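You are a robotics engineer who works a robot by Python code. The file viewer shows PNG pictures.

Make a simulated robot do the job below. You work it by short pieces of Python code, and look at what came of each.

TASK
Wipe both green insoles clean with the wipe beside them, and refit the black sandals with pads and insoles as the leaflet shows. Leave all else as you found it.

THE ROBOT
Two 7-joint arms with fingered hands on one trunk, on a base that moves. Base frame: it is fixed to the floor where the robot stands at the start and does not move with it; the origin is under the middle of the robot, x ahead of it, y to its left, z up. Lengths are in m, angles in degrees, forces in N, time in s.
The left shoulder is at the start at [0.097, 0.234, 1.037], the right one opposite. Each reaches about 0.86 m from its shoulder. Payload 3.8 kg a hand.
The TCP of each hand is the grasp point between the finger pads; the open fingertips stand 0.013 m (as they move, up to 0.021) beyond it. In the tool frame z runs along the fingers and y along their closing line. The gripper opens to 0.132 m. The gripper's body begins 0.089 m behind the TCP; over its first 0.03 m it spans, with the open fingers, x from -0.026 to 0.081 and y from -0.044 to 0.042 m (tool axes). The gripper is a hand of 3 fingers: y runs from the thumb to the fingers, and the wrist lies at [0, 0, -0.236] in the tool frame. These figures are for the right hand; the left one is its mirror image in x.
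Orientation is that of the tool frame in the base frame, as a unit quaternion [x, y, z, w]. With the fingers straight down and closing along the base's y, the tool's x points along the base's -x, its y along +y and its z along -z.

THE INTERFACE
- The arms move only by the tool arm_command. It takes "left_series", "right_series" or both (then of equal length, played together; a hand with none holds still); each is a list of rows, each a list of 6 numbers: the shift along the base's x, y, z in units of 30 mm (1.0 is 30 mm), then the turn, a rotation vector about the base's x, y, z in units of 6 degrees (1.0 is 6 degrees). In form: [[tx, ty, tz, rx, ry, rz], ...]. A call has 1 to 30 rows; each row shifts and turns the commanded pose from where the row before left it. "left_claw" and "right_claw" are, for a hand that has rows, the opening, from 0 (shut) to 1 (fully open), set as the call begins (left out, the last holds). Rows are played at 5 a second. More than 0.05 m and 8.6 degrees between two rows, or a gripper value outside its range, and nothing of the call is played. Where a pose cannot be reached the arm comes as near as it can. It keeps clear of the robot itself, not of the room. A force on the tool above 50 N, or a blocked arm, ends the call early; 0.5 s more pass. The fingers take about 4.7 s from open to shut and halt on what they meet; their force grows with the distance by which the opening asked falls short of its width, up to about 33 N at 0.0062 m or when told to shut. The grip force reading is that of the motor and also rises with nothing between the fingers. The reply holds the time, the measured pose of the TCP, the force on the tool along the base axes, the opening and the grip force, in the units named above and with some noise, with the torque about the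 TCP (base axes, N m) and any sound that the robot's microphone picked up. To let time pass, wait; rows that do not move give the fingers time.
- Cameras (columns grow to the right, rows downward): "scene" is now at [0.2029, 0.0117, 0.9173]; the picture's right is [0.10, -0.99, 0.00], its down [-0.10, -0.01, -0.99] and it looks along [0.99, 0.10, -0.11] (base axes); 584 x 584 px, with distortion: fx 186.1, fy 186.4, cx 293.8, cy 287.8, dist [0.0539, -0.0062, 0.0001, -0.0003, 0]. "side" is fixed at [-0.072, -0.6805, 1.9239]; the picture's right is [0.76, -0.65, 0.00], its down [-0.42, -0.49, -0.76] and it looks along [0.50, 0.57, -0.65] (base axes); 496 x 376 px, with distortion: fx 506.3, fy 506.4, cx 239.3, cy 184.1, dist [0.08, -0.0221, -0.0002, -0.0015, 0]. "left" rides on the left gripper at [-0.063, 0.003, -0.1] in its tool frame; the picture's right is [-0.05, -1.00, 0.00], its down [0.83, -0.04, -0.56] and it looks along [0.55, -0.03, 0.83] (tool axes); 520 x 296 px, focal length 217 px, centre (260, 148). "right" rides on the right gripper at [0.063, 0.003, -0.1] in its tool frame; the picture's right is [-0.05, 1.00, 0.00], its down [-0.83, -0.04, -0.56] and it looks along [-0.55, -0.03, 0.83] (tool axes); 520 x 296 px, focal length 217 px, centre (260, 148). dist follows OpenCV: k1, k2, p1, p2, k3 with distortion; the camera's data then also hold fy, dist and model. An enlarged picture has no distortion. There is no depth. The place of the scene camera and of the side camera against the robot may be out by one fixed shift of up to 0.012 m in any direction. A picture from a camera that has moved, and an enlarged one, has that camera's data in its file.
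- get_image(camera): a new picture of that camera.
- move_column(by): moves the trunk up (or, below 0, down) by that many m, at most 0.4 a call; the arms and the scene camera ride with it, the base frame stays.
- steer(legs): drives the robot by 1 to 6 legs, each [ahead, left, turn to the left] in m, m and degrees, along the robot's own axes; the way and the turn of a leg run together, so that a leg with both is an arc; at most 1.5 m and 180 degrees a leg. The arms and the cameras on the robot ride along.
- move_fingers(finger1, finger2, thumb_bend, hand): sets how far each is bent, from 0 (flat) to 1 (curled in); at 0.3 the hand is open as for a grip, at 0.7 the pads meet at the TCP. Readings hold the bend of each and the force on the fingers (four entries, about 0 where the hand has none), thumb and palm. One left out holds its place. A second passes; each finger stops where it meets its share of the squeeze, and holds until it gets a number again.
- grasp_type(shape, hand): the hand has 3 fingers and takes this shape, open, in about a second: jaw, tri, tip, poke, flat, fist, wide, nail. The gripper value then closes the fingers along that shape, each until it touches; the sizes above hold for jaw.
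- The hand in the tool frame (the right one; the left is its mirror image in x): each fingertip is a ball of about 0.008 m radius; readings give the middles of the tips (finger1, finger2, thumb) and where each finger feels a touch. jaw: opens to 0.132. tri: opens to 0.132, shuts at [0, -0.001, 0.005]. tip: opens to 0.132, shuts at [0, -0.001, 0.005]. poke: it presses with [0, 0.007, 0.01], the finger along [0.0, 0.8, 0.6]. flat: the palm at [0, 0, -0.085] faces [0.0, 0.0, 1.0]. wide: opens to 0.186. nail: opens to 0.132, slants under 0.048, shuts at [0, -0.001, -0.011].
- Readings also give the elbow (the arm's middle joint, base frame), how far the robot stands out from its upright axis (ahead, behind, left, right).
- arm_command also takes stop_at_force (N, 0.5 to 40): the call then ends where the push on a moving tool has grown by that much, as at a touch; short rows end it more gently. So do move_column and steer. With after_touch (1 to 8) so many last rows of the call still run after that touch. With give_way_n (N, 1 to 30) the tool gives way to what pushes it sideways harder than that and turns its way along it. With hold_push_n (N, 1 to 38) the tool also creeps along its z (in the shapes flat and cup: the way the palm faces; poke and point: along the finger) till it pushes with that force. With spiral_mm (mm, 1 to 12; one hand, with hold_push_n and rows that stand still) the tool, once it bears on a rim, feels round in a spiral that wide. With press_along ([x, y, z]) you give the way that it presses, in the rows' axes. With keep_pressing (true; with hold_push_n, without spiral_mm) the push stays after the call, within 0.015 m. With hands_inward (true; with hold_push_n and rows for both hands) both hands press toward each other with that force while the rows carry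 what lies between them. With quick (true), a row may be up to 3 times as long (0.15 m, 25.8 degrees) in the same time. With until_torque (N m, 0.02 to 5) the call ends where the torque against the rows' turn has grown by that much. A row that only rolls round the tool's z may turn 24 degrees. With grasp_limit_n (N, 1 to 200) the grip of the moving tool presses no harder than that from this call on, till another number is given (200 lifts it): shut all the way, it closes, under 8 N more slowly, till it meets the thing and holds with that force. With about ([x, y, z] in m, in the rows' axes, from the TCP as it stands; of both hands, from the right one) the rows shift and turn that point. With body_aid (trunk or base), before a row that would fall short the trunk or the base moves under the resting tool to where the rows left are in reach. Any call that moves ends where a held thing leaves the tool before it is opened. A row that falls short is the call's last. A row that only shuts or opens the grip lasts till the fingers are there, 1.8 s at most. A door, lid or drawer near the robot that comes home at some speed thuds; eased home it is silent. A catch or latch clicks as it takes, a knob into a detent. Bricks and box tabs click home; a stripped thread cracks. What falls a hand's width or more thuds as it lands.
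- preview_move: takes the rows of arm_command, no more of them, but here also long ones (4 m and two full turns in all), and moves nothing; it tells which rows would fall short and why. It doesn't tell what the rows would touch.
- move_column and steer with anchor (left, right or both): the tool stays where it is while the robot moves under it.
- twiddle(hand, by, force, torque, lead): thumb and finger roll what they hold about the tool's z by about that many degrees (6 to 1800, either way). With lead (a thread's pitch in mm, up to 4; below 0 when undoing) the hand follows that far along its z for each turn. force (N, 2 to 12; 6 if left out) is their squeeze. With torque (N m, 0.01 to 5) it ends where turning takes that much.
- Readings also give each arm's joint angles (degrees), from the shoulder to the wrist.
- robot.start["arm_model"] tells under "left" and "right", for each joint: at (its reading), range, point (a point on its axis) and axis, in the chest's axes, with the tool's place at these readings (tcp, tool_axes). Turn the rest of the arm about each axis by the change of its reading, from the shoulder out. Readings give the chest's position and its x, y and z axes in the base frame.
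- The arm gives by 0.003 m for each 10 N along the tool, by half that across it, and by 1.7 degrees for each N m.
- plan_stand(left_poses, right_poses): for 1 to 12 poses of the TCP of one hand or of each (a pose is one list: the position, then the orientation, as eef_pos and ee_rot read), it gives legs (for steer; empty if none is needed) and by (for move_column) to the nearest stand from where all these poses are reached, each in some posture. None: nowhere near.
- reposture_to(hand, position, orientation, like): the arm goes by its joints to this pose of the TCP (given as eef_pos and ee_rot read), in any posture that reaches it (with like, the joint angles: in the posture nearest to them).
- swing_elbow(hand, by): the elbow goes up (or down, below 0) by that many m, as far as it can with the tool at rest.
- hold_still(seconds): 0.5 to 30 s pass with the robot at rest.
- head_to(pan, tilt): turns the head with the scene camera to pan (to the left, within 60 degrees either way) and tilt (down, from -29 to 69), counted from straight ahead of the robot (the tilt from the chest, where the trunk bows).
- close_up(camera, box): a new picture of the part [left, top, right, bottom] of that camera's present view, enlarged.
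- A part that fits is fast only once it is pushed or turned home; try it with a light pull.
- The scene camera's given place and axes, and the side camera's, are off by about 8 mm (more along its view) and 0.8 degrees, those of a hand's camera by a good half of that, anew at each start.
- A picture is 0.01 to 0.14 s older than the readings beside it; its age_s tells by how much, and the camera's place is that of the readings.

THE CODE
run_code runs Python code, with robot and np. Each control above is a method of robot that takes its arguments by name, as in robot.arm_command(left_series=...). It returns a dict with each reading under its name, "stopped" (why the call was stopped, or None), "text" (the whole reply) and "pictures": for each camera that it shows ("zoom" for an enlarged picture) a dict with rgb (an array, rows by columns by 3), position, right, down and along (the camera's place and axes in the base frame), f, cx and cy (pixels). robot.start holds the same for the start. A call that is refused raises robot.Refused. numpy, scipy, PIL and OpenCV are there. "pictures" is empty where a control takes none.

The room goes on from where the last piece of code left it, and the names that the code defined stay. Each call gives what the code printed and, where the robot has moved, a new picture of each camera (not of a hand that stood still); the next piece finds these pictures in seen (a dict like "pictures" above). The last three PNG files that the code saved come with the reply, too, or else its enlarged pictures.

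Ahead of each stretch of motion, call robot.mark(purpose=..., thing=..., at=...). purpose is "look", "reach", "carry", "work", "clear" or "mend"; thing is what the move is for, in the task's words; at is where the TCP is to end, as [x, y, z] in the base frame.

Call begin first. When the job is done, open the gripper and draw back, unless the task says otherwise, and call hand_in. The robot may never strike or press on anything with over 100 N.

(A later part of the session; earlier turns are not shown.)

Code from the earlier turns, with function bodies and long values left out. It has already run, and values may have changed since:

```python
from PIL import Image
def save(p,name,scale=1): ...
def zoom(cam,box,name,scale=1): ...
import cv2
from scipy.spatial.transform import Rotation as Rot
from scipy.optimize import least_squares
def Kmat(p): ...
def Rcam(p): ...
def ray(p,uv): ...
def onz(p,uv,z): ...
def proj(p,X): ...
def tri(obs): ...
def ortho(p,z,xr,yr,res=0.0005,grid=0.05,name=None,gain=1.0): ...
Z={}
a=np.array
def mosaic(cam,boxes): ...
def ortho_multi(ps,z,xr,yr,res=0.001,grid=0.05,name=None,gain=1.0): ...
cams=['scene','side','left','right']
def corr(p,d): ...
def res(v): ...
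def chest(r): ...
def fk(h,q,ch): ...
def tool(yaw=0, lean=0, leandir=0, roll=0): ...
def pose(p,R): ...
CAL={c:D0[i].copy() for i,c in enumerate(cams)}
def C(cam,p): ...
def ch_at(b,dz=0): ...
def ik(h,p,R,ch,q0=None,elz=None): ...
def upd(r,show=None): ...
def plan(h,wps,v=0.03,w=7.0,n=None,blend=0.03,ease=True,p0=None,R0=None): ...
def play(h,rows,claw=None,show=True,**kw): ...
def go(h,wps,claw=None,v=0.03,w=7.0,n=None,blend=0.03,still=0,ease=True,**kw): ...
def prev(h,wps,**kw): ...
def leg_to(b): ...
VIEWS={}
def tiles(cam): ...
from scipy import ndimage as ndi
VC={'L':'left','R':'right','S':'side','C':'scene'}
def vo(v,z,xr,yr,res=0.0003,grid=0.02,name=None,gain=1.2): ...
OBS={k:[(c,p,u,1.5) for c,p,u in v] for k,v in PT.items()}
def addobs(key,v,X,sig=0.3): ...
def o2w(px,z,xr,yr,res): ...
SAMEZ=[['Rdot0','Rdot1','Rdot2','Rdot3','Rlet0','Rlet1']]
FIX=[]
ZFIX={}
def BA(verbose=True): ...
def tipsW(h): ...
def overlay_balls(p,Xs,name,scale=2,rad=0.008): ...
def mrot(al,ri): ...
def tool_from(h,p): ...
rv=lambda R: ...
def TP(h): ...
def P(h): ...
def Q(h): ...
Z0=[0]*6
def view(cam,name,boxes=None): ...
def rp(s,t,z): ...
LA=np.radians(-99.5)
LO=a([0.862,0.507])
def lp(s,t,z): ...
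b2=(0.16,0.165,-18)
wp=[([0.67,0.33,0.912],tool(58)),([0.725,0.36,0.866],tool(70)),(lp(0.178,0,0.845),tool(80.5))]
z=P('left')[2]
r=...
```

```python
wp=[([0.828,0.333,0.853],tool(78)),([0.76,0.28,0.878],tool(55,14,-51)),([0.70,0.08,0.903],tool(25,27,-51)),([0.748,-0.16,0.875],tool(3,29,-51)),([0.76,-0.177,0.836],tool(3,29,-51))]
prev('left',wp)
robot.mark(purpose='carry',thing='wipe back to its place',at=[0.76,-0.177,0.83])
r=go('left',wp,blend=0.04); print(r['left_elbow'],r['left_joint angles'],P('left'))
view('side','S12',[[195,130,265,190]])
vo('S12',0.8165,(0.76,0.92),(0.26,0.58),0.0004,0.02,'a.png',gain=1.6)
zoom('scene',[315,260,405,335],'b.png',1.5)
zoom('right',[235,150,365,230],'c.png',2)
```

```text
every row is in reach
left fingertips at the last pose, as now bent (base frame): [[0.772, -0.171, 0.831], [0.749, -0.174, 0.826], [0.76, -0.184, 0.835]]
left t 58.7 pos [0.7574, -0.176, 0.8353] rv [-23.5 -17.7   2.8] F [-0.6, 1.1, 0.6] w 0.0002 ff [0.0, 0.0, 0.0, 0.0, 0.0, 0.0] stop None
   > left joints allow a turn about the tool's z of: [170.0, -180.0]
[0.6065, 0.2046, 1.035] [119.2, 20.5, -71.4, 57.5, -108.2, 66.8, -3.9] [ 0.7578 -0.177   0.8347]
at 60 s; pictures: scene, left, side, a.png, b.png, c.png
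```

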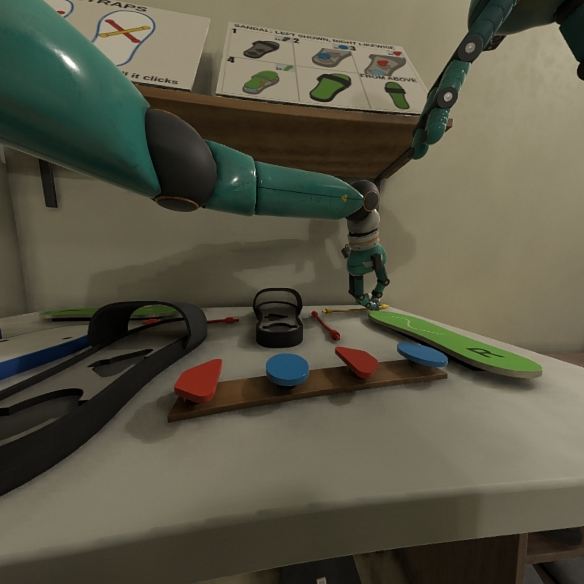

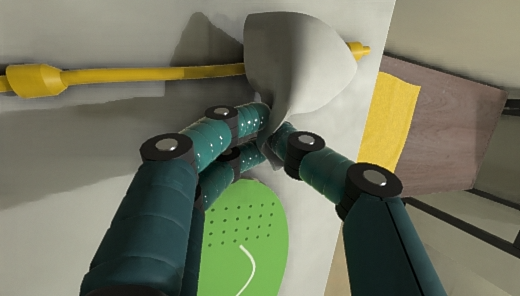

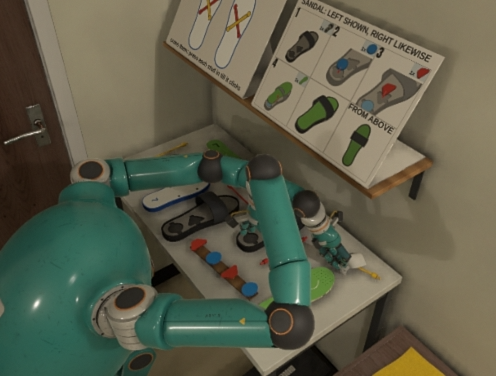

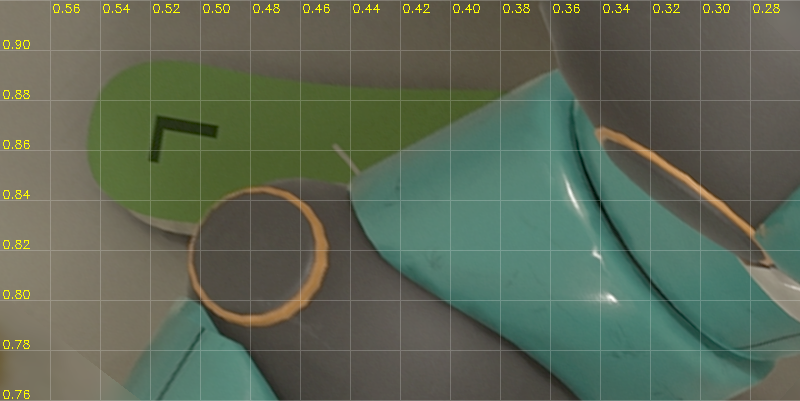

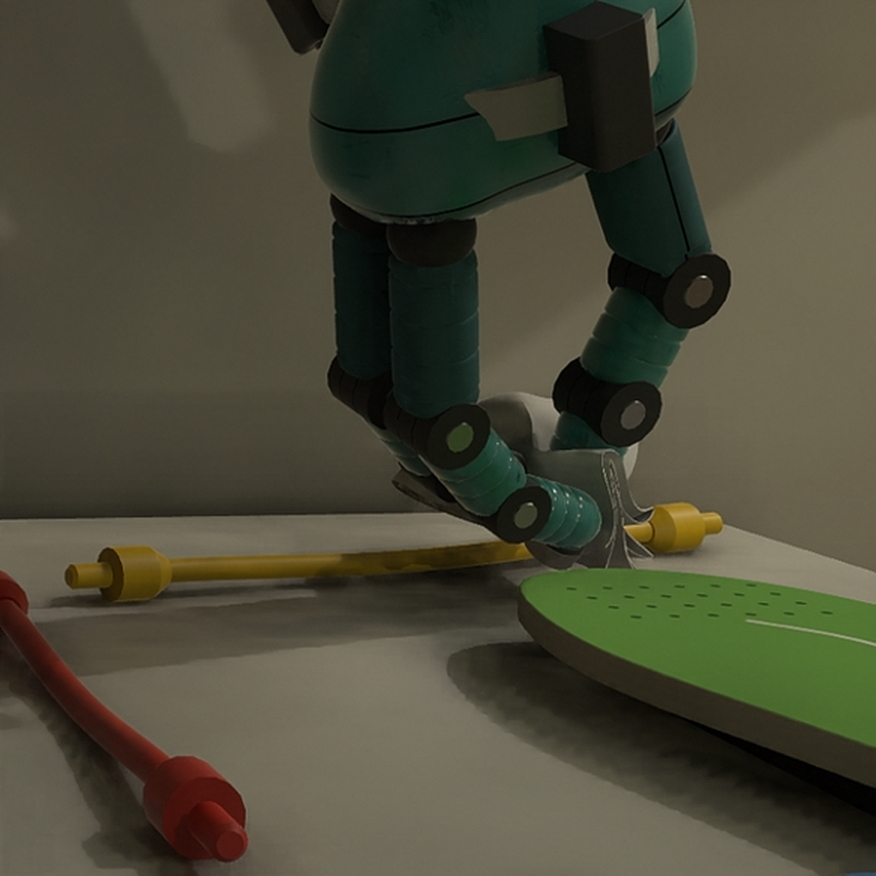

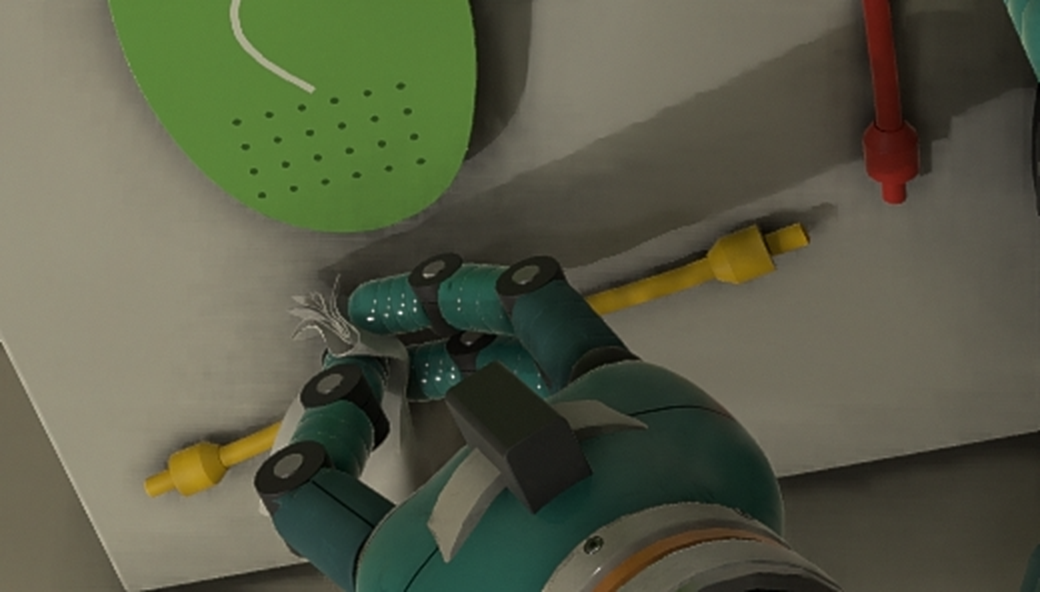

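```python
r=go('left',[([0.761,-0.177,0.831],None)],v=0.004,ease=False)
robot.mark(purpose='clear',thing='wipe',at=[0.745,-0.16,0.88])
rows=[Z0]*3+[[0,0,0.001/0.03,0,0,0]]*5+plan('left',[([0.745,-0.16,0.875],None)],v=0.015)
r=play('left',rows,claw=0.45)
zoom('scene',[315,260,405,335],'b.png',1.5)
zoom('right',[235,150,365,230],'c.png',2)
```

```text
left t 63.6 pos [0.7628, -0.1754, 0.8316] rv [-23.  -17.8   2.9] F [0.3, 0.7, 0.1] w 0.0002 ff [0.1, 0.0, 0.0, 0.0, 0.0, 0.1] stop None
   > left joints allow a turn about the tool's z of: [170.0, -180.0]
left t 67.8 pos [0.747, -0.1609, 0.8795] rv [-23.  -17.8   2.8] F [0.4, 0.7, 0.1] w 0.0593 ff [0.0, 0.0, 0.0, 0.1, 0.0, 0.0] stop None
   > left joints allow a turn about the tool's z of: [170.0, -180.0]
at 68 s; pictures: scene, left, side, b.png, c.png
```

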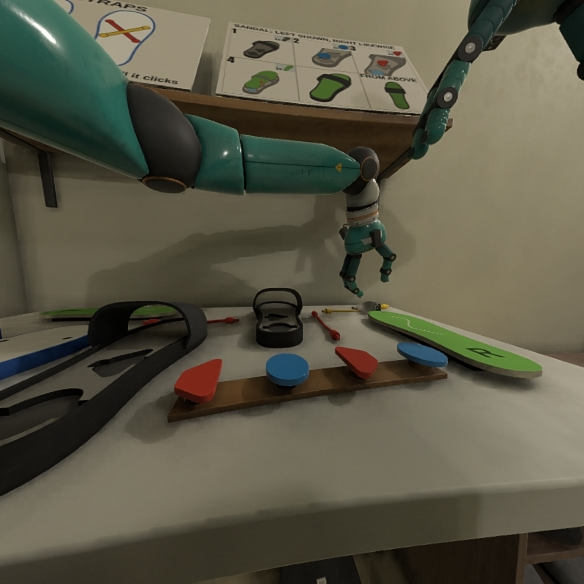

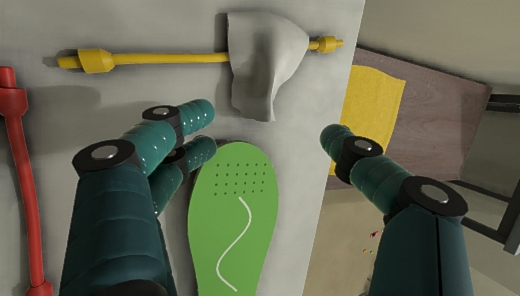

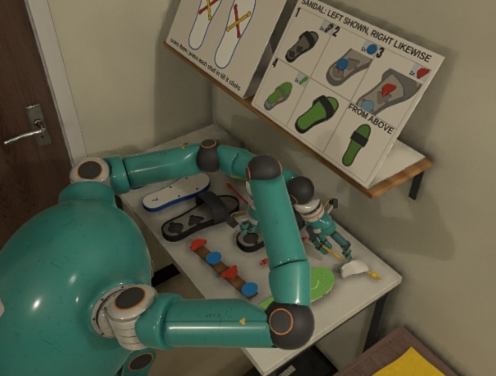

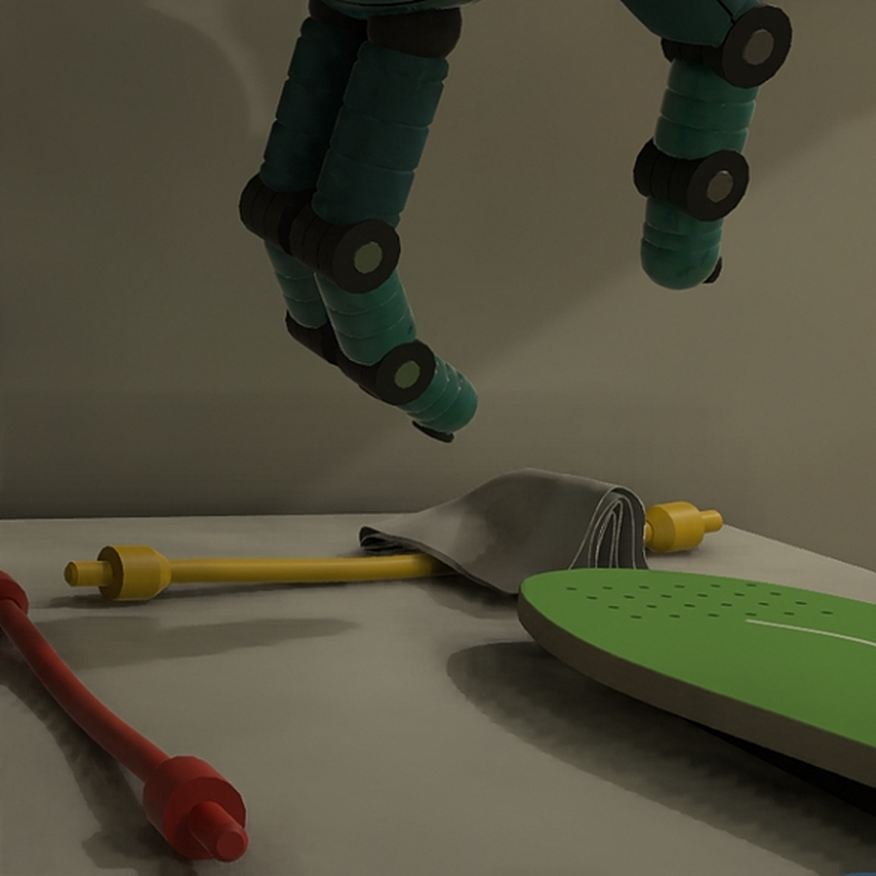

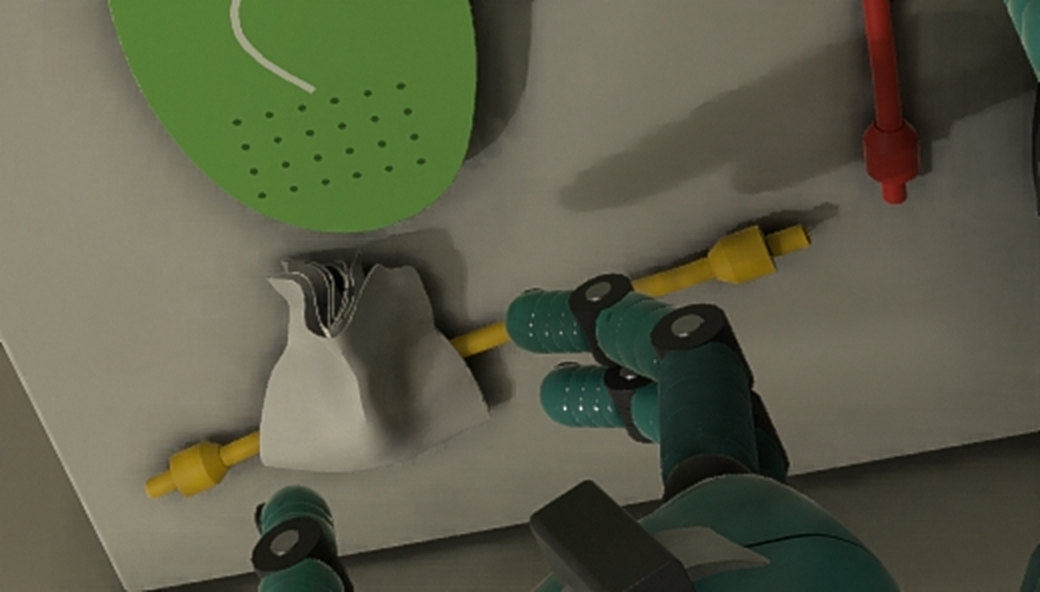

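```python
view('left','L12')
robot.mark(purpose='reach',thing='left green insole',at=lp(0.04,-0.003,0.862))
r=go('left',[([0.68,0.07,0.92],tool(12,20,-30))],claw=0.66)
view('left','L13')
wp=[([0.70,0.20,0.90],tool(40,15,-30)),([0.79,0.36,0.875],tool(68,5,-30)),(lp(0.04,-0.003,0.862),tool(80.5))]
prev('left',wp)
r=go('left',wp,blend=0.05)
view('left','L14')
view('side','S14',[[155,185,245,250],[230,195,320,260],[185,235,265,300]])
save(VIEWS['L13'][0],'a.png',2)
vo('L13',0.82,(0.47,0.8),(-0.1,0.32),0.0004,0.02,'b.png',gain=1.8)
```

```text
left t 70.3 pos [0.6802, 0.0728, 0.9207] rv [-12.  -16.3  11.8] F [0.2, 0.3, 0.5] w 0.0863 ff [0.0, 0.0, 0.0, 0.1, 0.1, 0.0] stop None
   > left joints allow a turn about the tool's z of: [190.0, -150.0]
every row is in reach
left fingertips at the last pose, as now bent (base frame): [[0.804, 0.488, 0.855], [0.801, 0.464, 0.856], [0.904, 0.459, 0.855]]
left t 74.1 pos [0.8528, 0.4675, 0.8602] rv [ 0.2  0.2 80.4] F [-0.9, 0.6, 0.2] w 0.0863 ff [0.0, 0.0, 0.1, 0.1, 0.0, 0.0] stop None
   > left joints allow a turn about the tool's z of: [180.0, -150.0]
at 74 s; pictures: scene, left, side, a.png, b.png
```

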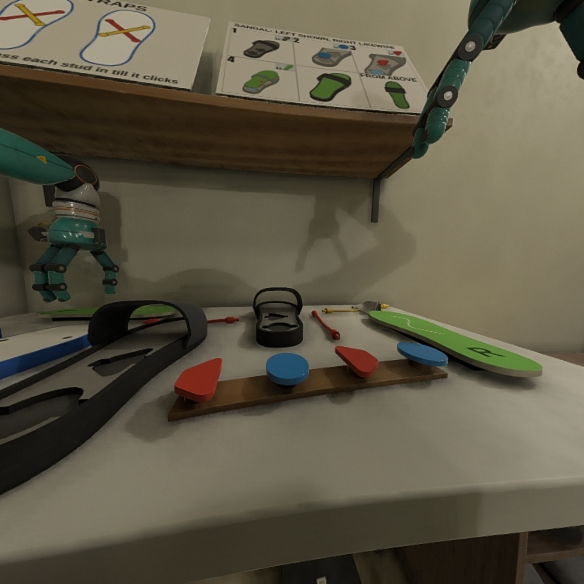

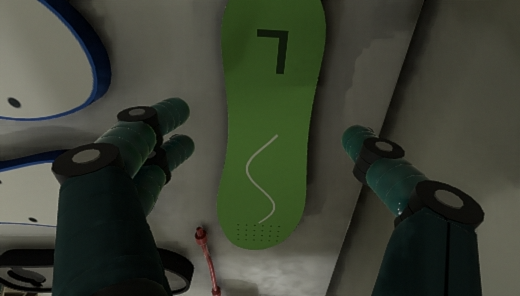

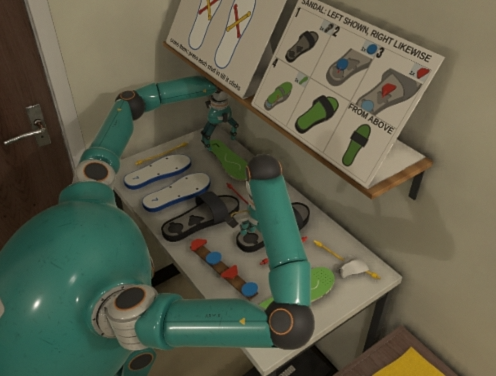

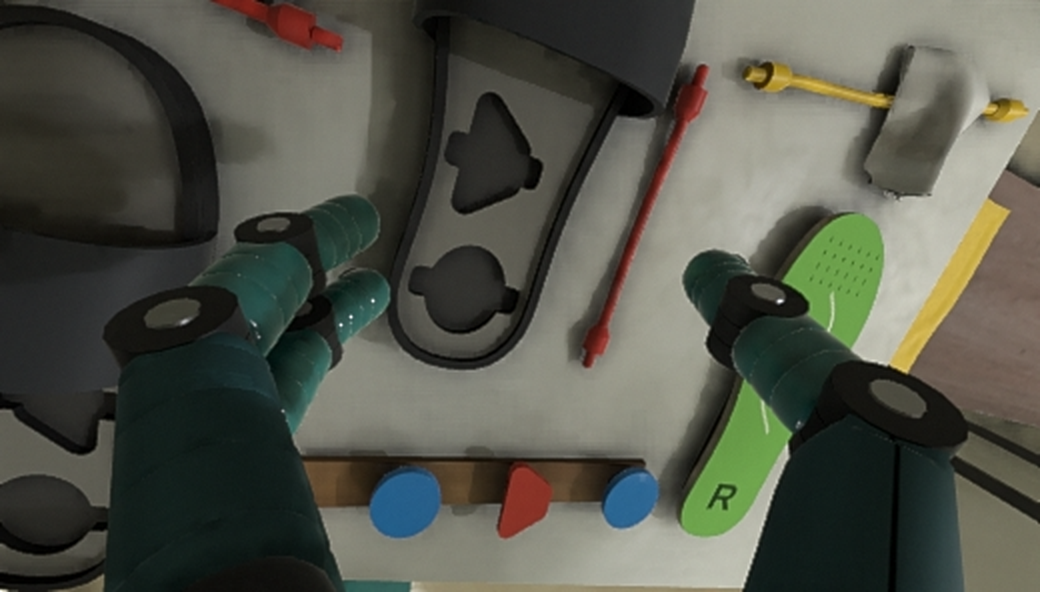

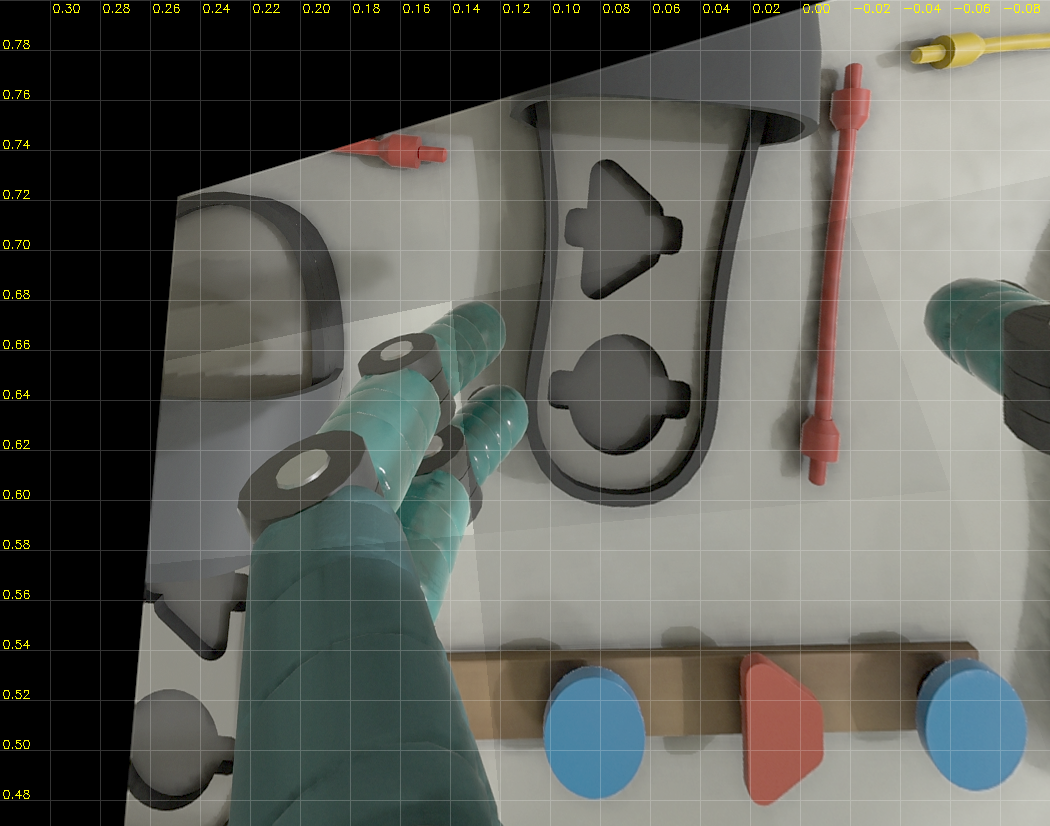

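```python
def best_tile(v,X):
    c=VC[v[0]]; best=None
    for p in VIEWS[v]:
        q=C(c,p); u=proj(q,X); H,W=p['rgb'].shape[:2]
        if (u[...,0]>3).all() and (u[...,0]<W-3).all() and (u[...,1]>3).all() and (u[...,1]<H-3).all():
            if best is None or p['f']>best['f']: best=q
    return best
def patch(v,X,hx,hy,res=0.0002):
    X=a(X); cs=a([X+[i*hx,j*hy,0] for i in (-1,1) for j in (-1,1)])
    q=best_tile(v,cs)
    if q is None:
        q=best_tile(v,X+(cs-X)*0.7)
        if q is None: return None
    return ortho(q,X[2],(X[0]-hx+res/2,X[0]+hx),(X[1]-hy+res/2,X[1]+hy),res,0)
FE={'Rlet':([0.51,-0.149,0.8165],0.016,0.014,'L2',0),'Rdots':([0.695,-0.167,0.8165],0.02,0.028,'R9',0),'Rwave':([0.605,-0.152,0.8165],0.025,0.014,'R9',0),
'Llet':([0.859,0.506,0.8165],0.014,0.016,'L14',0),'Ldots':([0.828,0.322,0.8165],0.028,0.02,'L14',0),
'Rheel':([0.642,0.072,0.82],0.027,0.03,'L13',1),'Rarch':([0.708,0.071,0.82],0.031,0.026,'L13',1),
'Lheel':([0.498,0.253,0.82],0.027,0.03,'L0',1),'Larch':([0.561,0.243,0.82],0.03,0.026,'S2',1)}
def prep(im,mode):
    g=cv2.cvtColor(im,cv2.COLOR_RGB2GRAY).astype('float32')
    return cv2.GaussianBlur(g,(0,0),1.0)
rowsI=[]
for k in ['Rheel','Rarch','Lheel','Larch']:
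    X,hx,hy,ref,mode=FE[k]; ims=[]
    for v in ['L0','L9','L13','S0','S2','S14','C0','C2','C8','C9','R0','R9','L8']:
        im=patch(v,X,0.036,0.036,0.0006)
        im=np.zeros((120,120,3),'uint8') if im is None else cv2.resize(np.clip(im*2.0,0,255).astype('uint8'),(120,120))
        cv2.putText(im,v,(2,12),0,0.4,(255,255,0),1); ims.append(im)
    rowsI.append(np.hstack(ims))
Image.fromarray(np.vstack(rowsI)).save('a.png')
def match(k,v,m=0.008,res=0.0002):
    X,hx,hy,ref,mode=FE[k]
    if k not in TPL: TPL[k]=prep(patch(ref,X,hx,hy,res),mode)
    im=patch(v,X,hx+m,hy+m,res)
    if im is None: return None
    M=cv2.matchTemplate(prep(im,mode),TPL[k],cv2.TM_CCOEFF_NORMED); i,j=np.unravel_index(M.argmax(),M.shape)
    if min(i,j)==0 or i==M.shape[0]-1 or j==M.shape[1]-1: return None
    return a(X)+[m-i*res,m-j*res,0],M.max()
TPL={}; MT={}
for k in ['Rlet','Rdots','Rwave','Llet','Ldots']:
    for v in VIEWS:
        r=match(k,v)
        if r and r[1]>0.75: MT[k,v]=r; print(k,v,((r[0]-FE[k][0])*1000).round(1),round(float(r[1]),2))
```

```text
Rlet L1 [0.2 1.8 0. ] 1.0
Rlet L2 [0. 0. 0.] 1.0
Rlet R2 [0.8 0.4 0. ] 1.0
Rlet S2 [0.4 1.6 0. ] 0.91
Rlet C2 [1.  0.6 0. ] 0.99
Rlet L3 [0.8 1.  0. ] 0.99
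Rlet R0 [0.2 1.6 0. ] 0.98
Rlet S0 [0.4 1.6 0. ] 0.77
Rlet C0 [1. 1. 0.] 0.99
Rlet C3 [1.  0.8 0. ] 0.99
Rlet C4 [0.8 0.6 0. ] 0.99
Rlet C5 [0.8 0.6 0. ] 0.99
Rlet S5 [0.4 1.8 0. ] 0.77
Rlet R5 [0.4 0.6 0. ] 0.79
Rlet C6 [0.8 0.6 0. ] 0.99
Rlet L6 [-0.2  1.   0. ] 0.99
Rlet S7 [0.4 1.6 0. ] 0.91
Rlet R7 [0.8 0.6 0. ] 0.97
Rlet C8 [0.6 0.6 0. ] 1.0
Rlet R9 [ 1.4 -1.2  0. ] 1.0
Rlet C9 [-0.8  1.2  0. ] 0.91
Rlet L13 [-0.8 -1.6  0. ] 0.99
Rdots C8 [-0.2  2.   0. ] 0.93
Rdots R9 [0. 0. 0.] 1.0
Rdots L12 [-2.6  1.4  0. ] 0.93
Rdots L13 [-2.4  0.4  0. ] 0.94
Rwave C6 [-0.4  1.8  0. ] 0.99
Rwave L6 [-0.8  2.2  0. ] 0.98
Rwave C8 [-0.6  1.8  0. ] 0.99
Rwave L9 [-1.6  3.4  0. ] 0.99
Rwave R9 [0. 0. 0.] 1.0
Rwave C9 [-2.8  2.   0. ] 0.99
Rwave L12 [-1.8  1.2  0. ] 0.99
Llet S0 [5.  4.6 0. ] 0.81
Llet S10 [5.  4.6 0. ] 0.83
Llet S11 [5.  4.6 0. ] 0.97
Llet S12 [5.  4.6 0. ] 0.94
Llet L14 [0. 0. 0.] 1.0
Llet S14 [4.8 4.2 0. ] 0.8
Ldots S0 [3.8 4.4 0. ] 0.93
Ldots L11 [-1.  -1.2  0. ] 0.98
Ldots L14 [0. 0. 0.] 1.0
at 74 s; pictures: a.png
```

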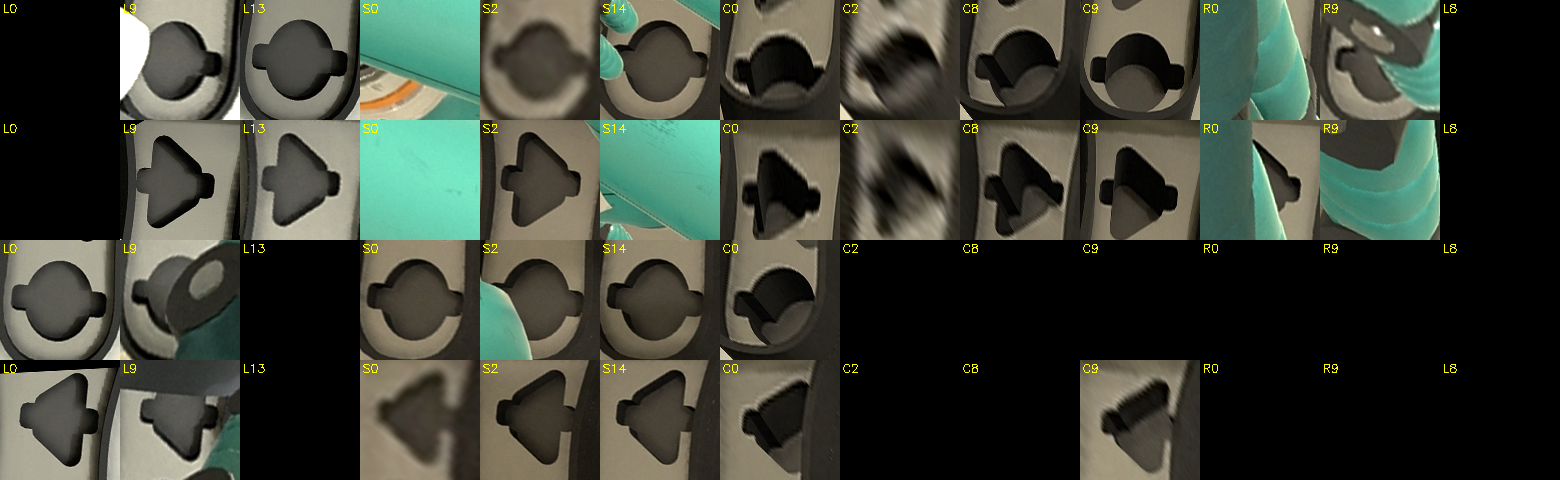

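```python
def contour_from(mask,X,hx,hy,res,n=160,sm=2):
    cs,_=cv2.findContours(mask.astype('uint8'),cv2.RETR_EXTERNAL,cv2.CHAIN_APPROX_NONE); c=max(cs,key=cv2.contourArea)[:,0].astype(float)
    c=ndi.gaussian_filter1d(c,sm,axis=0,mode='wrap')
    W=np.c_[X[0]+hx-c[:,1]*res,X[1]+hy-c[:,0]*res]
    s=np.r_[0,np.cumsum(np.linalg.norm(np.diff(np.r_[W,W[:1]],axis=0),axis=1))]; u=np.linspace(0,s[-1],n,endpoint=False)
    W=np.c_[np.interp(u,s,np.r_[W[:,0],W[0,0]]),np.interp(u,s,np.r_[W[:,1],W[0,1]])]
    if np.sum(W[:,0]*np.roll(W[:,1],-1)-W[:,1]*np.roll(W[:,0],-1))<0: W=W[::-1]
    return W+normals(W)*res*0.5
def normals(W):
    t=np.roll(W,-1,0)-np.roll(W,1,0); t/=np.linalg.norm(t,axis=1,keepdims=True); return np.c_[t[:,1],-t[:,0]]
def sample(q,X,ch=None):
    u=proj(q,X).astype('float32'); im=np.asarray(q['rgb']).astype('float32')
    g=im.mean(2) if ch is None else ch(im).astype('float32')
    return ndi.map_coordinates(g,[u[...,1]-0.5,u[...,0]-0.5],order=1,mode='nearest')
def recess_contour(v,X,hx,hy,frac=0.82):
    im=patch(v,X,hx,hy); g=prep(im,0); H,Wd=g.shape
    ring=np.r_[g[10:25,Wd//2-60:Wd//2+60].ravel(),g[-25:-10,Wd//2-60:Wd//2+60].ravel()]; fb=np.median(ring)
    m=ndi.binary_opening(g<fb*frac,iterations=2); lab,_=ndi.label(m); m=ndi.binary_fill_holes(lab==lab[H//2,Wd//2])
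    return contour_from(m,X,hx,hy,0.0002)
def show(v,Ws,z,X,hx,hy,res=0.0002,gain=2.0,col=(255,0,255)):
    im=patch(v,[X[0],X[1],z],hx,hy,res)
    if im is None: return np.zeros((int(round(2*hx/res)),int(round(2*hy/res)),3),'uint8')
    im=np.clip(im*gain,0,255).astype('uint8')
    for W in Ws:
        for w in W:
            i,j=int(round((X[0]+hx-w[0])/res)),int(round((X[1]+hy-w[1])/res))
            if 0<=i<im.shape[0] and 0<=j<im.shape[1]: im[i,j]=col
    cv2.putText(im,v,(2,12),0,0.4,(255,255,0),1); return im
ZF=0.818
CT={'Rheel':recess_contour('L13',[0.642,0.072,ZF],0.03,0.033),'Rarch':recess_contour('L13',[0.708,0.071,ZF],0.034,0.028),
    'Lheel':recess_contour('L0',[0.498,0.253,ZF],0.03,0.033),'Larch':recess_contour('S14',[0.562,0.243,ZF],0.034,0.028)}
def cen(W):
    m=cv2.moments((W*1000).astype('float32')); return a([m['m10'],m['m01']])/m['m00']/1000
def rot2(d): d=np.radians(d); return a([[np.cos(d),-np.sin(d)],[np.sin(d),np.cos(d)]])
# left arch = mirror of the right arch, first guess
CT['Larch']=(((CT['Rarch']-cen(CT['Rarch']))@rot2(5).T)*[1,-1])[::-1]@rot2(-5).T+[0.561,0.2425]
def edgefit(v,W,z,m=0.006,ang=0,ch=None,cap=0.15,log=True,keep=None,q=None):
    N=normals(W); c=cen(W)
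    if keep is not None: W=W[keep];N=N[keep]
    if q is None: q=best_tile(v,np.c_[W,np.full(len(W),z)])
    if q is None: return None
    def sc(d,e):
        Rm=rot2(d[2]); Wd=(W-c)@Rm.T+c+d[:2]/1000; Nd=N@Rm.T
        S=sample(q,np.stack([np.c_[Wd+Nd*e,np.full(len(W),z)],np.c_[Wd-Nd*e,np.full(len(W),z)]]),ch)
        df=np.log(S[0]+3)-np.log(S[1]+3) if log else S[0]-S[1]
        return np.tanh(df/cap).mean()
    im=np.asarray(q['rgb']).astype('float32'); G=im.mean(2) if ch is None else ch(im)
    q=dict(q); q['rgb']=G[...,None]; ch=lambda x:x[...,0]
    g=np.arange(-m*1000,m*1000+0.1,1.0)
    best=max(((sc(a([x,y,0]),0.001),x,y) for x in g for y in g))
    from scipy.optimize import minimize
    if ang: s=minimize(lambda d:-sc(d,0.0004),[best[1],best[2],0],method='Nelder-Mead',options=dict(initial_simplex=a([best[1],best[2],0])+np.r_[np.zeros((1,3)),np.diag([.5,.5,1.])],xatol=0.02)); d=s.x
    else: s=minimize(lambda d:-sc(np.r_[d,0],0.0004),best[1:],method='Nelder-Mead',options=dict(initial_simplex=a(best[1:])+np.r_[np.zeros((1,2)),np.eye(2)*.5],xatol=0.02)); d=np.r_[s.x,0]
    return d,-s.fun,(W-c)@rot2(d[2]).T+c+d[:2]/1000
USE={'Rheel':['L9','L13','S14','C9','C8','R9'],'Rarch':['L9','L13','S2','C9','C8','C0'],'Lheel':['L0','S0','S14','C0','L9','S2'],'Larch':['L0','L9','S2','S14','C0','C9']}
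rowsI=[]; EM={}
for k in USE:
    ims=[]
    for v in USE[k]:
        r=edgefit(v,CT[k],ZF,ang=1); EM[k,v]=r; print(k,v,r[0].round(2),round(r[1],2)); ims.append(show(v,[r[2]],ZF,cen(CT[k]),0.036,0.036,0.0003)[:240,:240])
    rowsI.append(np.hstack(ims))
Image.fromarray(np.vstack(rowsI)).save('a.png')
```

```text
Rheel L9 [-0.39  1.97  1.09] 0.34
Rheel L13 [-0.08 -0.37  0.24] 0.41
Rheel S14 [1.05 1.92 0.95] 0.45
Rheel C9 [-0.89  1.44 -0.02] 0.36
Rheel C8 [ 2.13  4.24 -0.27] 0.2
Rheel R9 [ 3.76  4.77 -0.57] 0.22
Traceback (most recent call last):
  File "code35", line 61, in <module>
    r=edgefit(v,CT[k],ZF,ang=1); EM[k,v]=r; print(k,v,r[0].round(2),round(r[1],2)); ims.append(show(v,[r[2]],ZF,cen(CT[k]),0.036,0.036,0.0003)[:240,:240])
                                                      ~^^^
TypeError: 'NoneType' object is not subscriptable
at 74 s; pictures: none, as the robot has not moved
```

```python
Image.fromarray(np.hstack([show(v,[CT[k]],ZF,FE[k][0],0.036,0.036,0.0002)[:360,:360] for k,v in [('Rheel','L13'),('Rarch','L13'),('Lheel','L0')]])).save('a.png')
g=prep(patch('L13',[0.642,0.072,ZF],0.03,0.033),0); print(g[::20,::22].astype(int))
g=prep(patch('L13',[0.708,0.071,ZF],0.034,0.028),0); print(g[::20,::20].astype(int))
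```

```text
[[23 24 59 69 72 73 72 73 73 73 72 72 73 71 70]
 [22 52 63 70 71 73 74 73 74 74 72 72 71 71 68]
 [22 51 65 71 71 73 26 29 26 14 73 72 72 72 68]
 [23 54 67 70 72 28 33 35 35 30 10 72 71 72 66]
 [23 55 67 71 27 33 36 37 36 36 22  4 71 72 63]
 [21 57 67 72 32 37 37 38 38 38 32 13 73 71 63]
 [21 49 26 32 35 37 36 39 38 39 37 32 34 75 61]
 [31 27 28 31 36 37 38 38 38 37 37 34 23  4 14]
 [51 17 23 30 34 37 38 38 39 38 36 35 20  5 11]
 [50 60 32 25 32 36 37 38 38 39 35 26 10  2 21]
 [45 58 68 73 29 33 37 37 37 36 19  5 43 12 28]
 [23 56 67 68 26 31 34 35 35 30  6  0 73 70 25]
 [22 53 65 68 71 25 28 30 25  8  0 70 72 65 17]
 [22 46 61 67 69 70 12 17  5  1 72 71 70 29  2]
 [22 24 53 62 67 68 68 70 70 71 71 70 61 13  4]]
[[42 57 66 71 71 73 74 75 77 76 75 75 76 74]
 [26 57 66 72 75 78 78 74 77 78 78 77 78 79]
 [23 60 68 73 67 22  9 76 77 78 79 79 80 82]
 [22 62 71 76 24 30 25 18 67 78 80 81 81 81]
 [23 66 74 78 27 35 38 30 17 54 81 81 82 83]
 [24 66 72 79 30 39 42 41 33 15 43 83 82 83]
 [26 66 76 87 36 40 44 43 40 27 16 63 83 83]
 [29 67 25 33 39 43 43 44 42 38 24 17 82 87]
 [29 67 30 36 41 44 44 44 43 43 41 32  8 28]
 [29 63 29 37 41 43 43 46 45 42 41 36 12 32]
 [31 64 36 34 41 43 45 45 44 43 40 32  7 62]
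 [31 67 74 75 40 44 45 44 43 38 30 79 74 89]
 [30 66 78 56 38 43 43 39 34 16 15 90 87 86]
 [29 71 86 40 37 42 42 23  8 76 89 89 87 87]
 [35 75 83 34 31 32 13 27 96 90 90 89 88 88]
 [48 74 87 95 14 11 96 91 90 90 89 90 88 88]
 [65 76 85 91 93 94 92 93 91 92 91 91 89 88]]
at 74 s; pictures: a.png
```

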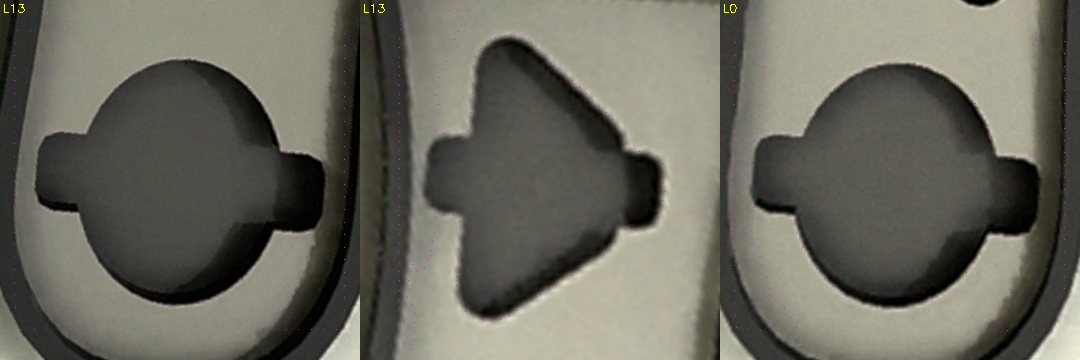

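```python
def recess_contour(v,X,hx,hy,th):
    im=vo(v,X[2],(X[0]-hx+0.0001,X[0]+hx),(X[1]-hy+0.0001,X[1]+hy),0.0002,0,None,1.0); g=prep(im,0); H,Wd=g.shape
    m0=g<th; m=ndi.binary_erosion(m0,iterations=14); lab,_=ndi.label(m); m=ndi.binary_dilation(lab==lab[H//2,Wd//2],iterations=19)&m0
    return contour_from(ndi.binary_fill_holes(m),X,hx,hy,0.0002)
def poly_mask(f,hx=0.04,hy=0.04,res=0.0001):
    xs=np.arange(hx,-hx,-res); ys=np.arange(hy,-hy,-res); X,Y=np.meshgrid(xs,ys,indexing='ij'); return contour_from(f(X,Y),[0,0],hx,hy,res,sm=5)
HEEL=poly_mask(lambda X,Y:((X/0.0243)**2+(Y/0.0200)**2<1)|((abs(X)<0.0076)&(abs(Y)<0.0288)))
CT['Rheel']=HEEL@rot2(-6).T+[0.6415,0.072]; CT['Lheel']=HEEL@rot2(-6).T+[0.497,0.2535]
CT['Rarch']=recess_contour('L13',[0.708,0.071,ZF],0.034,0.028,50)
CT['Larch']=(((CT['Rarch']-cen(CT['Rarch']))@rot2(5).T)*[1,-1])[::-1]@rot2(-5).T+[0.561,0.2425]
rowsI=[]; EM={}
for k in USE:
    ims=[]
    for v in USE[k]:
        r=edgefit(v,CT[k],ZF,ang=1)
        if r is None: ims.append(np.zeros((240,240,3),'uint8')); continue
        EM[k,v]=r; print(k,v,r[0].round(2),round(r[1],2)); ims.append(show(v,[r[2]],ZF,cen(CT[k]),0.0362,0.0362,0.0003)[:240,:240])
    rowsI.append(np.hstack(ims))
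Image.fromarray(np.vstack(rowsI)).save('a.png')
```

```text
Rheel L9 [0.09 2.75 1.2 ] 0.75
Rheel L13 [0.21 0.18 0.44] 0.91
Rheel S14 [1.13 2.31 0.55] 0.85
Rheel C9 [-1.19  1.34  0.84] 0.69
Rheel C8 [2.72 3.11 0.95] 0.55
Rheel R9 [ 0.49 -0.26  1.22] 0.47
Rarch L9 [-0.93  2.1   0.08] 0.96
Rarch L13 [ 0.02 -0.07 -0.01] 1.0
Rarch S2 [ 1.77  1.79 -0.34] 1.0
Rarch C9 [-0.58  0.99 -0.37] 1.0
Rarch C8 [2.7  3.19 0.58] 0.97
Rarch C0 [ 1.66  1.85 -0.42] 0.96
Lheel L0 [0.12 0.72 0.13] 0.89
Lheel S0 [2.43 4.55 0.5 ] 0.94
Lheel S14 [2.31 4.28 0.22] 0.91
Lheel C0 [3.32 5.17 0.74] 0.56
Lheel L9 [2.13 0.82 0.31] 0.54
Lheel S2 [2.56 4.51 0.22] 0.65
Larch L0 [ 0.86 -0.55 -0.54] 1.0
Larch L9 [ 2.61  0.04 -0.69] 0.72
Larch S2 [ 3.87  3.16 -0.12] 0.94
Larch S14 [ 3.98  3.48 -0.4 ] 0.94
Larch C0 [5.05 3.84 0.49] 0.62
Larch C9 [ 1.57  1.35 -0.88] 0.91
at 74 s; pictures: a.png
```

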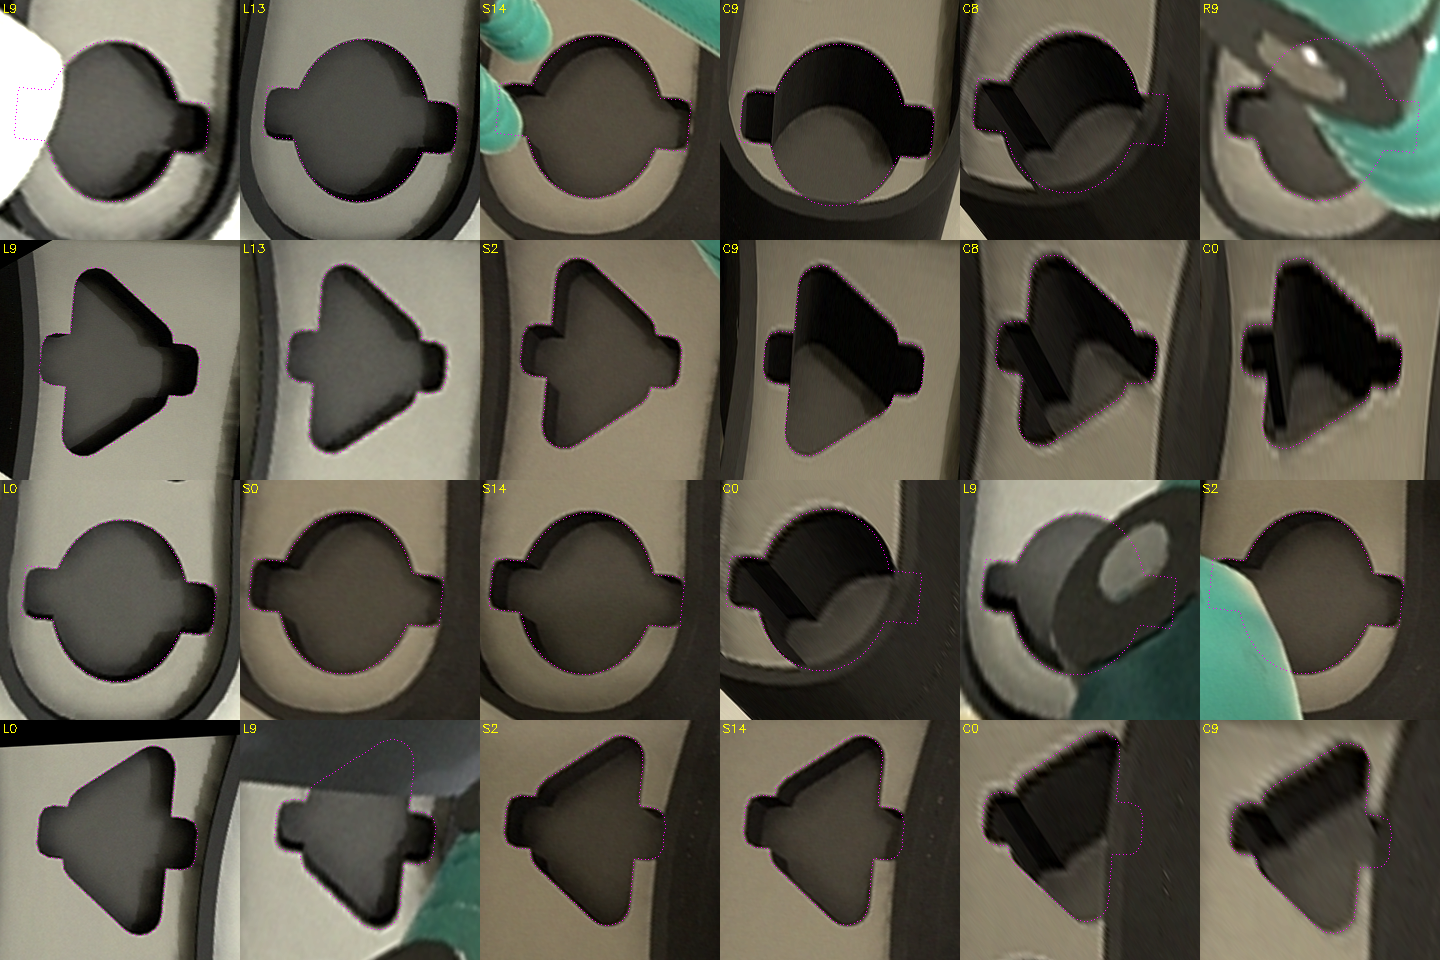

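```python
for (k,v),r in MT.items():
    if r[1]>0.88 and v not in ('C3','C4','C5','C6','S7','R7','S12'): addobs(k,v,r[0],0.25)
for (k,v),r in EM.items():
    addobs(k,v,np.r_[cen(r[2]),ZF],0.25 if r[1]>0.7 else 0.6)
SAMEZ[0]+=['Rlet','Rdots','Rwave','Llet','Ldots']; SAMEZ.append(['Rheel','Rarch','Lheel','Larch'])
for k in ['shelfFR_b','shelfBR_b','shelfFL_t','leafBL','rackFL','w1','w2','w3','blueR','blueL']: OBS.pop(k)
from scipy.sparse import lil_matrix
def BA(verbose=True,pn=0.0004,rn=0.0006):
    keys=[k for k in OBS if len(OBS[k])>=2]
    X0=np.array([tri([(C(c,p),u) for c,p,u,s in OBS[k]])[0] for k in keys]); vid={}
    rec=[]
    for i,k in enumerate(keys):
        for c,p,u,s in OBS[k]:
            j=vid.setdefault((c,)+tuple(np.round(p['position'],4)),len(vid)); rec.append((i,cams.index(c),j,p,u,s,np.zeros(3)))
    nv=len(vid)
    for c,p,u,Xf,s in FIX: rec.append((-1,cams.index(c),-1,p,u,s,Xf))
    I=a([r[0] for r in rec]);CI=a([r[1] for r in rec]);VI=a([r[2] for r in rec]);PO=a([r[3]['position'] for r in rec]);RC=a([Rcam(r[3]) for r in rec])
    N=a([Rcam(r[3])@ray(r[3],r[4])[0] for r in rec]);N=N[:,:2]/N[:,2:];Wt=a([r[3]['f']/r[5] for r in rec]);XF=a([r[6] for r in rec])
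    def res(v):
        D=v[:24].reshape(4,6); E=v[24:24+6*nv].reshape(nv,6); X=v[24+6*nv:].reshape(-1,3)
        d=D[CI]+np.r_[E,np.zeros((1,6))][VI]; Xp=np.r_[X,np.zeros((1,3))][I]+XF
        c=np.einsum('nij,nj->ni',RC,Xp-PO)-d[:,:3]; c=Rot.from_rotvec(d[:,3:]).inv().apply(c)
        r=[((c[:,:2]/c[:,2:]-N)*Wt[:,None]).ravel()]
        for g in SAMEZ:
            zz=X[[keys.index(k) for k in g if k in keys],2]; r.append((zz-zz.mean())/0.0002)
        for k,(z,s) in ZFIX.items(): r.append([(X[keys.index(k),2]-z)/s])
        s=a([1,1,.55,.55])[:,None]; r.append((D/s/np.r_[[0.007]*3,[np.radians(0.55)]*3]).ravel())
        r.append((E/np.r_[[pn]*3,[rn]*3]).ravel())
        return np.concatenate(r)
    sol=least_squares(res,np.r_[np.array([CAL[c] for c in cams]).ravel(),np.zeros(6*nv),X0.ravel()],loss='soft_l1',f_scale=2,x_scale=0.001,max_nfev=30)
    D=sol.x[:24].reshape(4,6)
    for i,c in enumerate(cams): CAL[c]=D[i].copy(); print(c,(D[i,:3]*1000).round(1),np.degrees(D[i,3:]).round(2))
    print('cost',sol.cost,len(sol.fun)-len(sol.x),'E rms',sol.x[24:24+6*nv].reshape(nv,6).std(0)*1000)
    XX=dict(zip(keys,sol.x[24+6*nv:].reshape(-1,3)))
    if verbose:
        for k,x in XX.items(): print(k,x)
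    return XX
XX=BA(False,0.0002,0.0003); XX=BA(False,0.001,0.001); XX=BA(True,0.0006,0.0006)
ims=[np.hstack([vo(v,0.8235,(0.47,0.55),(-0.095,0.19),0.00025,0.01) for v in vs]) for vs in (['R9'],['L0'],['C9'],['L13'])]
Image.fromarray(np.vstack(ims)).save('a.png')
```

```text
scene [  0.8   7.4 -12.1] [ 0.53  0.09 -0.37]
side [ 3.3  1.1 -6.9] [-0.19  0.38  0.19]
left [-4.7  1.4 -1.6] [-0.15 -0.41 -0.21]
right [ 3.   3.  -5.7] [ 0.15 -0.02  0.2 ]
cost 74.14489134301044 166 E rms [0.2472 0.2027 0.0985 0.1325 0.1518 0.0384]
scene [  1.1   6.9 -11.6] [ 0.5   0.01 -0.42]
side [ 4.9  2.3 -6.2] [-0.14  0.32  0.19]
left [-4.7  0.9 -0.8] [-0.22 -0.33 -0.24]
right [ 3.   3.1 -5.2] [0.1  0.01 0.15]
cost 25.622682347865258 166 E rms [0.5611 0.4404 0.3616 0.1895 0.162  0.0943]
scene [  1.1   7.  -11.8] [ 0.51  0.03 -0.4 ]
side [ 4.6  1.9 -6.7] [-0.16  0.33  0.19]
left [-4.7  1.  -1.2] [-0.2  -0.35 -0.24]
right [ 3.   3.1 -5.2] [0.11 0.   0.17]
cost 34.690591460250545 166 E rms [0.4833 0.3898 0.2632 0.1357 0.1429 0.054 ]
leafTR [ 0.8287 -0.2611  1.4628]
brk [ 0.8837 -0.2673  1.0605]
tableBR [ 0.8701 -0.3023  0.8005]
y1 [ 0.8068 -0.2711  0.8077]
y2 [ 0.7737 -0.0546  0.8069]
rackFR [ 0.4949 -0.0827  0.8061]
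Rdot0 [ 0.7096 -0.1469  0.8171]
Rdot1 [ 0.7053 -0.1903  0.8171]
Rdot2 [ 0.6835 -0.1444  0.8171]
Rdot3 [ 0.6793 -0.1878  0.8171]
Rlet0 [ 0.5228 -0.1405  0.8171]
Rlet1 [ 0.4981 -0.1593  0.8171]
Rlet [ 0.5109 -0.1483  0.8171]
Rdots [ 0.6931 -0.1649  0.8171]
Rwave [ 0.6041 -0.1502  0.817 ]
Llet [0.8587 0.5063 0.8171]
Ldots [0.8278 0.3229 0.8171]
Rheel [0.6419 0.0731 0.8177]
Rarch [0.7079 0.0729 0.8178]
Lheel [0.498  0.2548 0.8177]
Larch [0.563  0.2427 0.8177]
at 74 s; pictures: a.png
```

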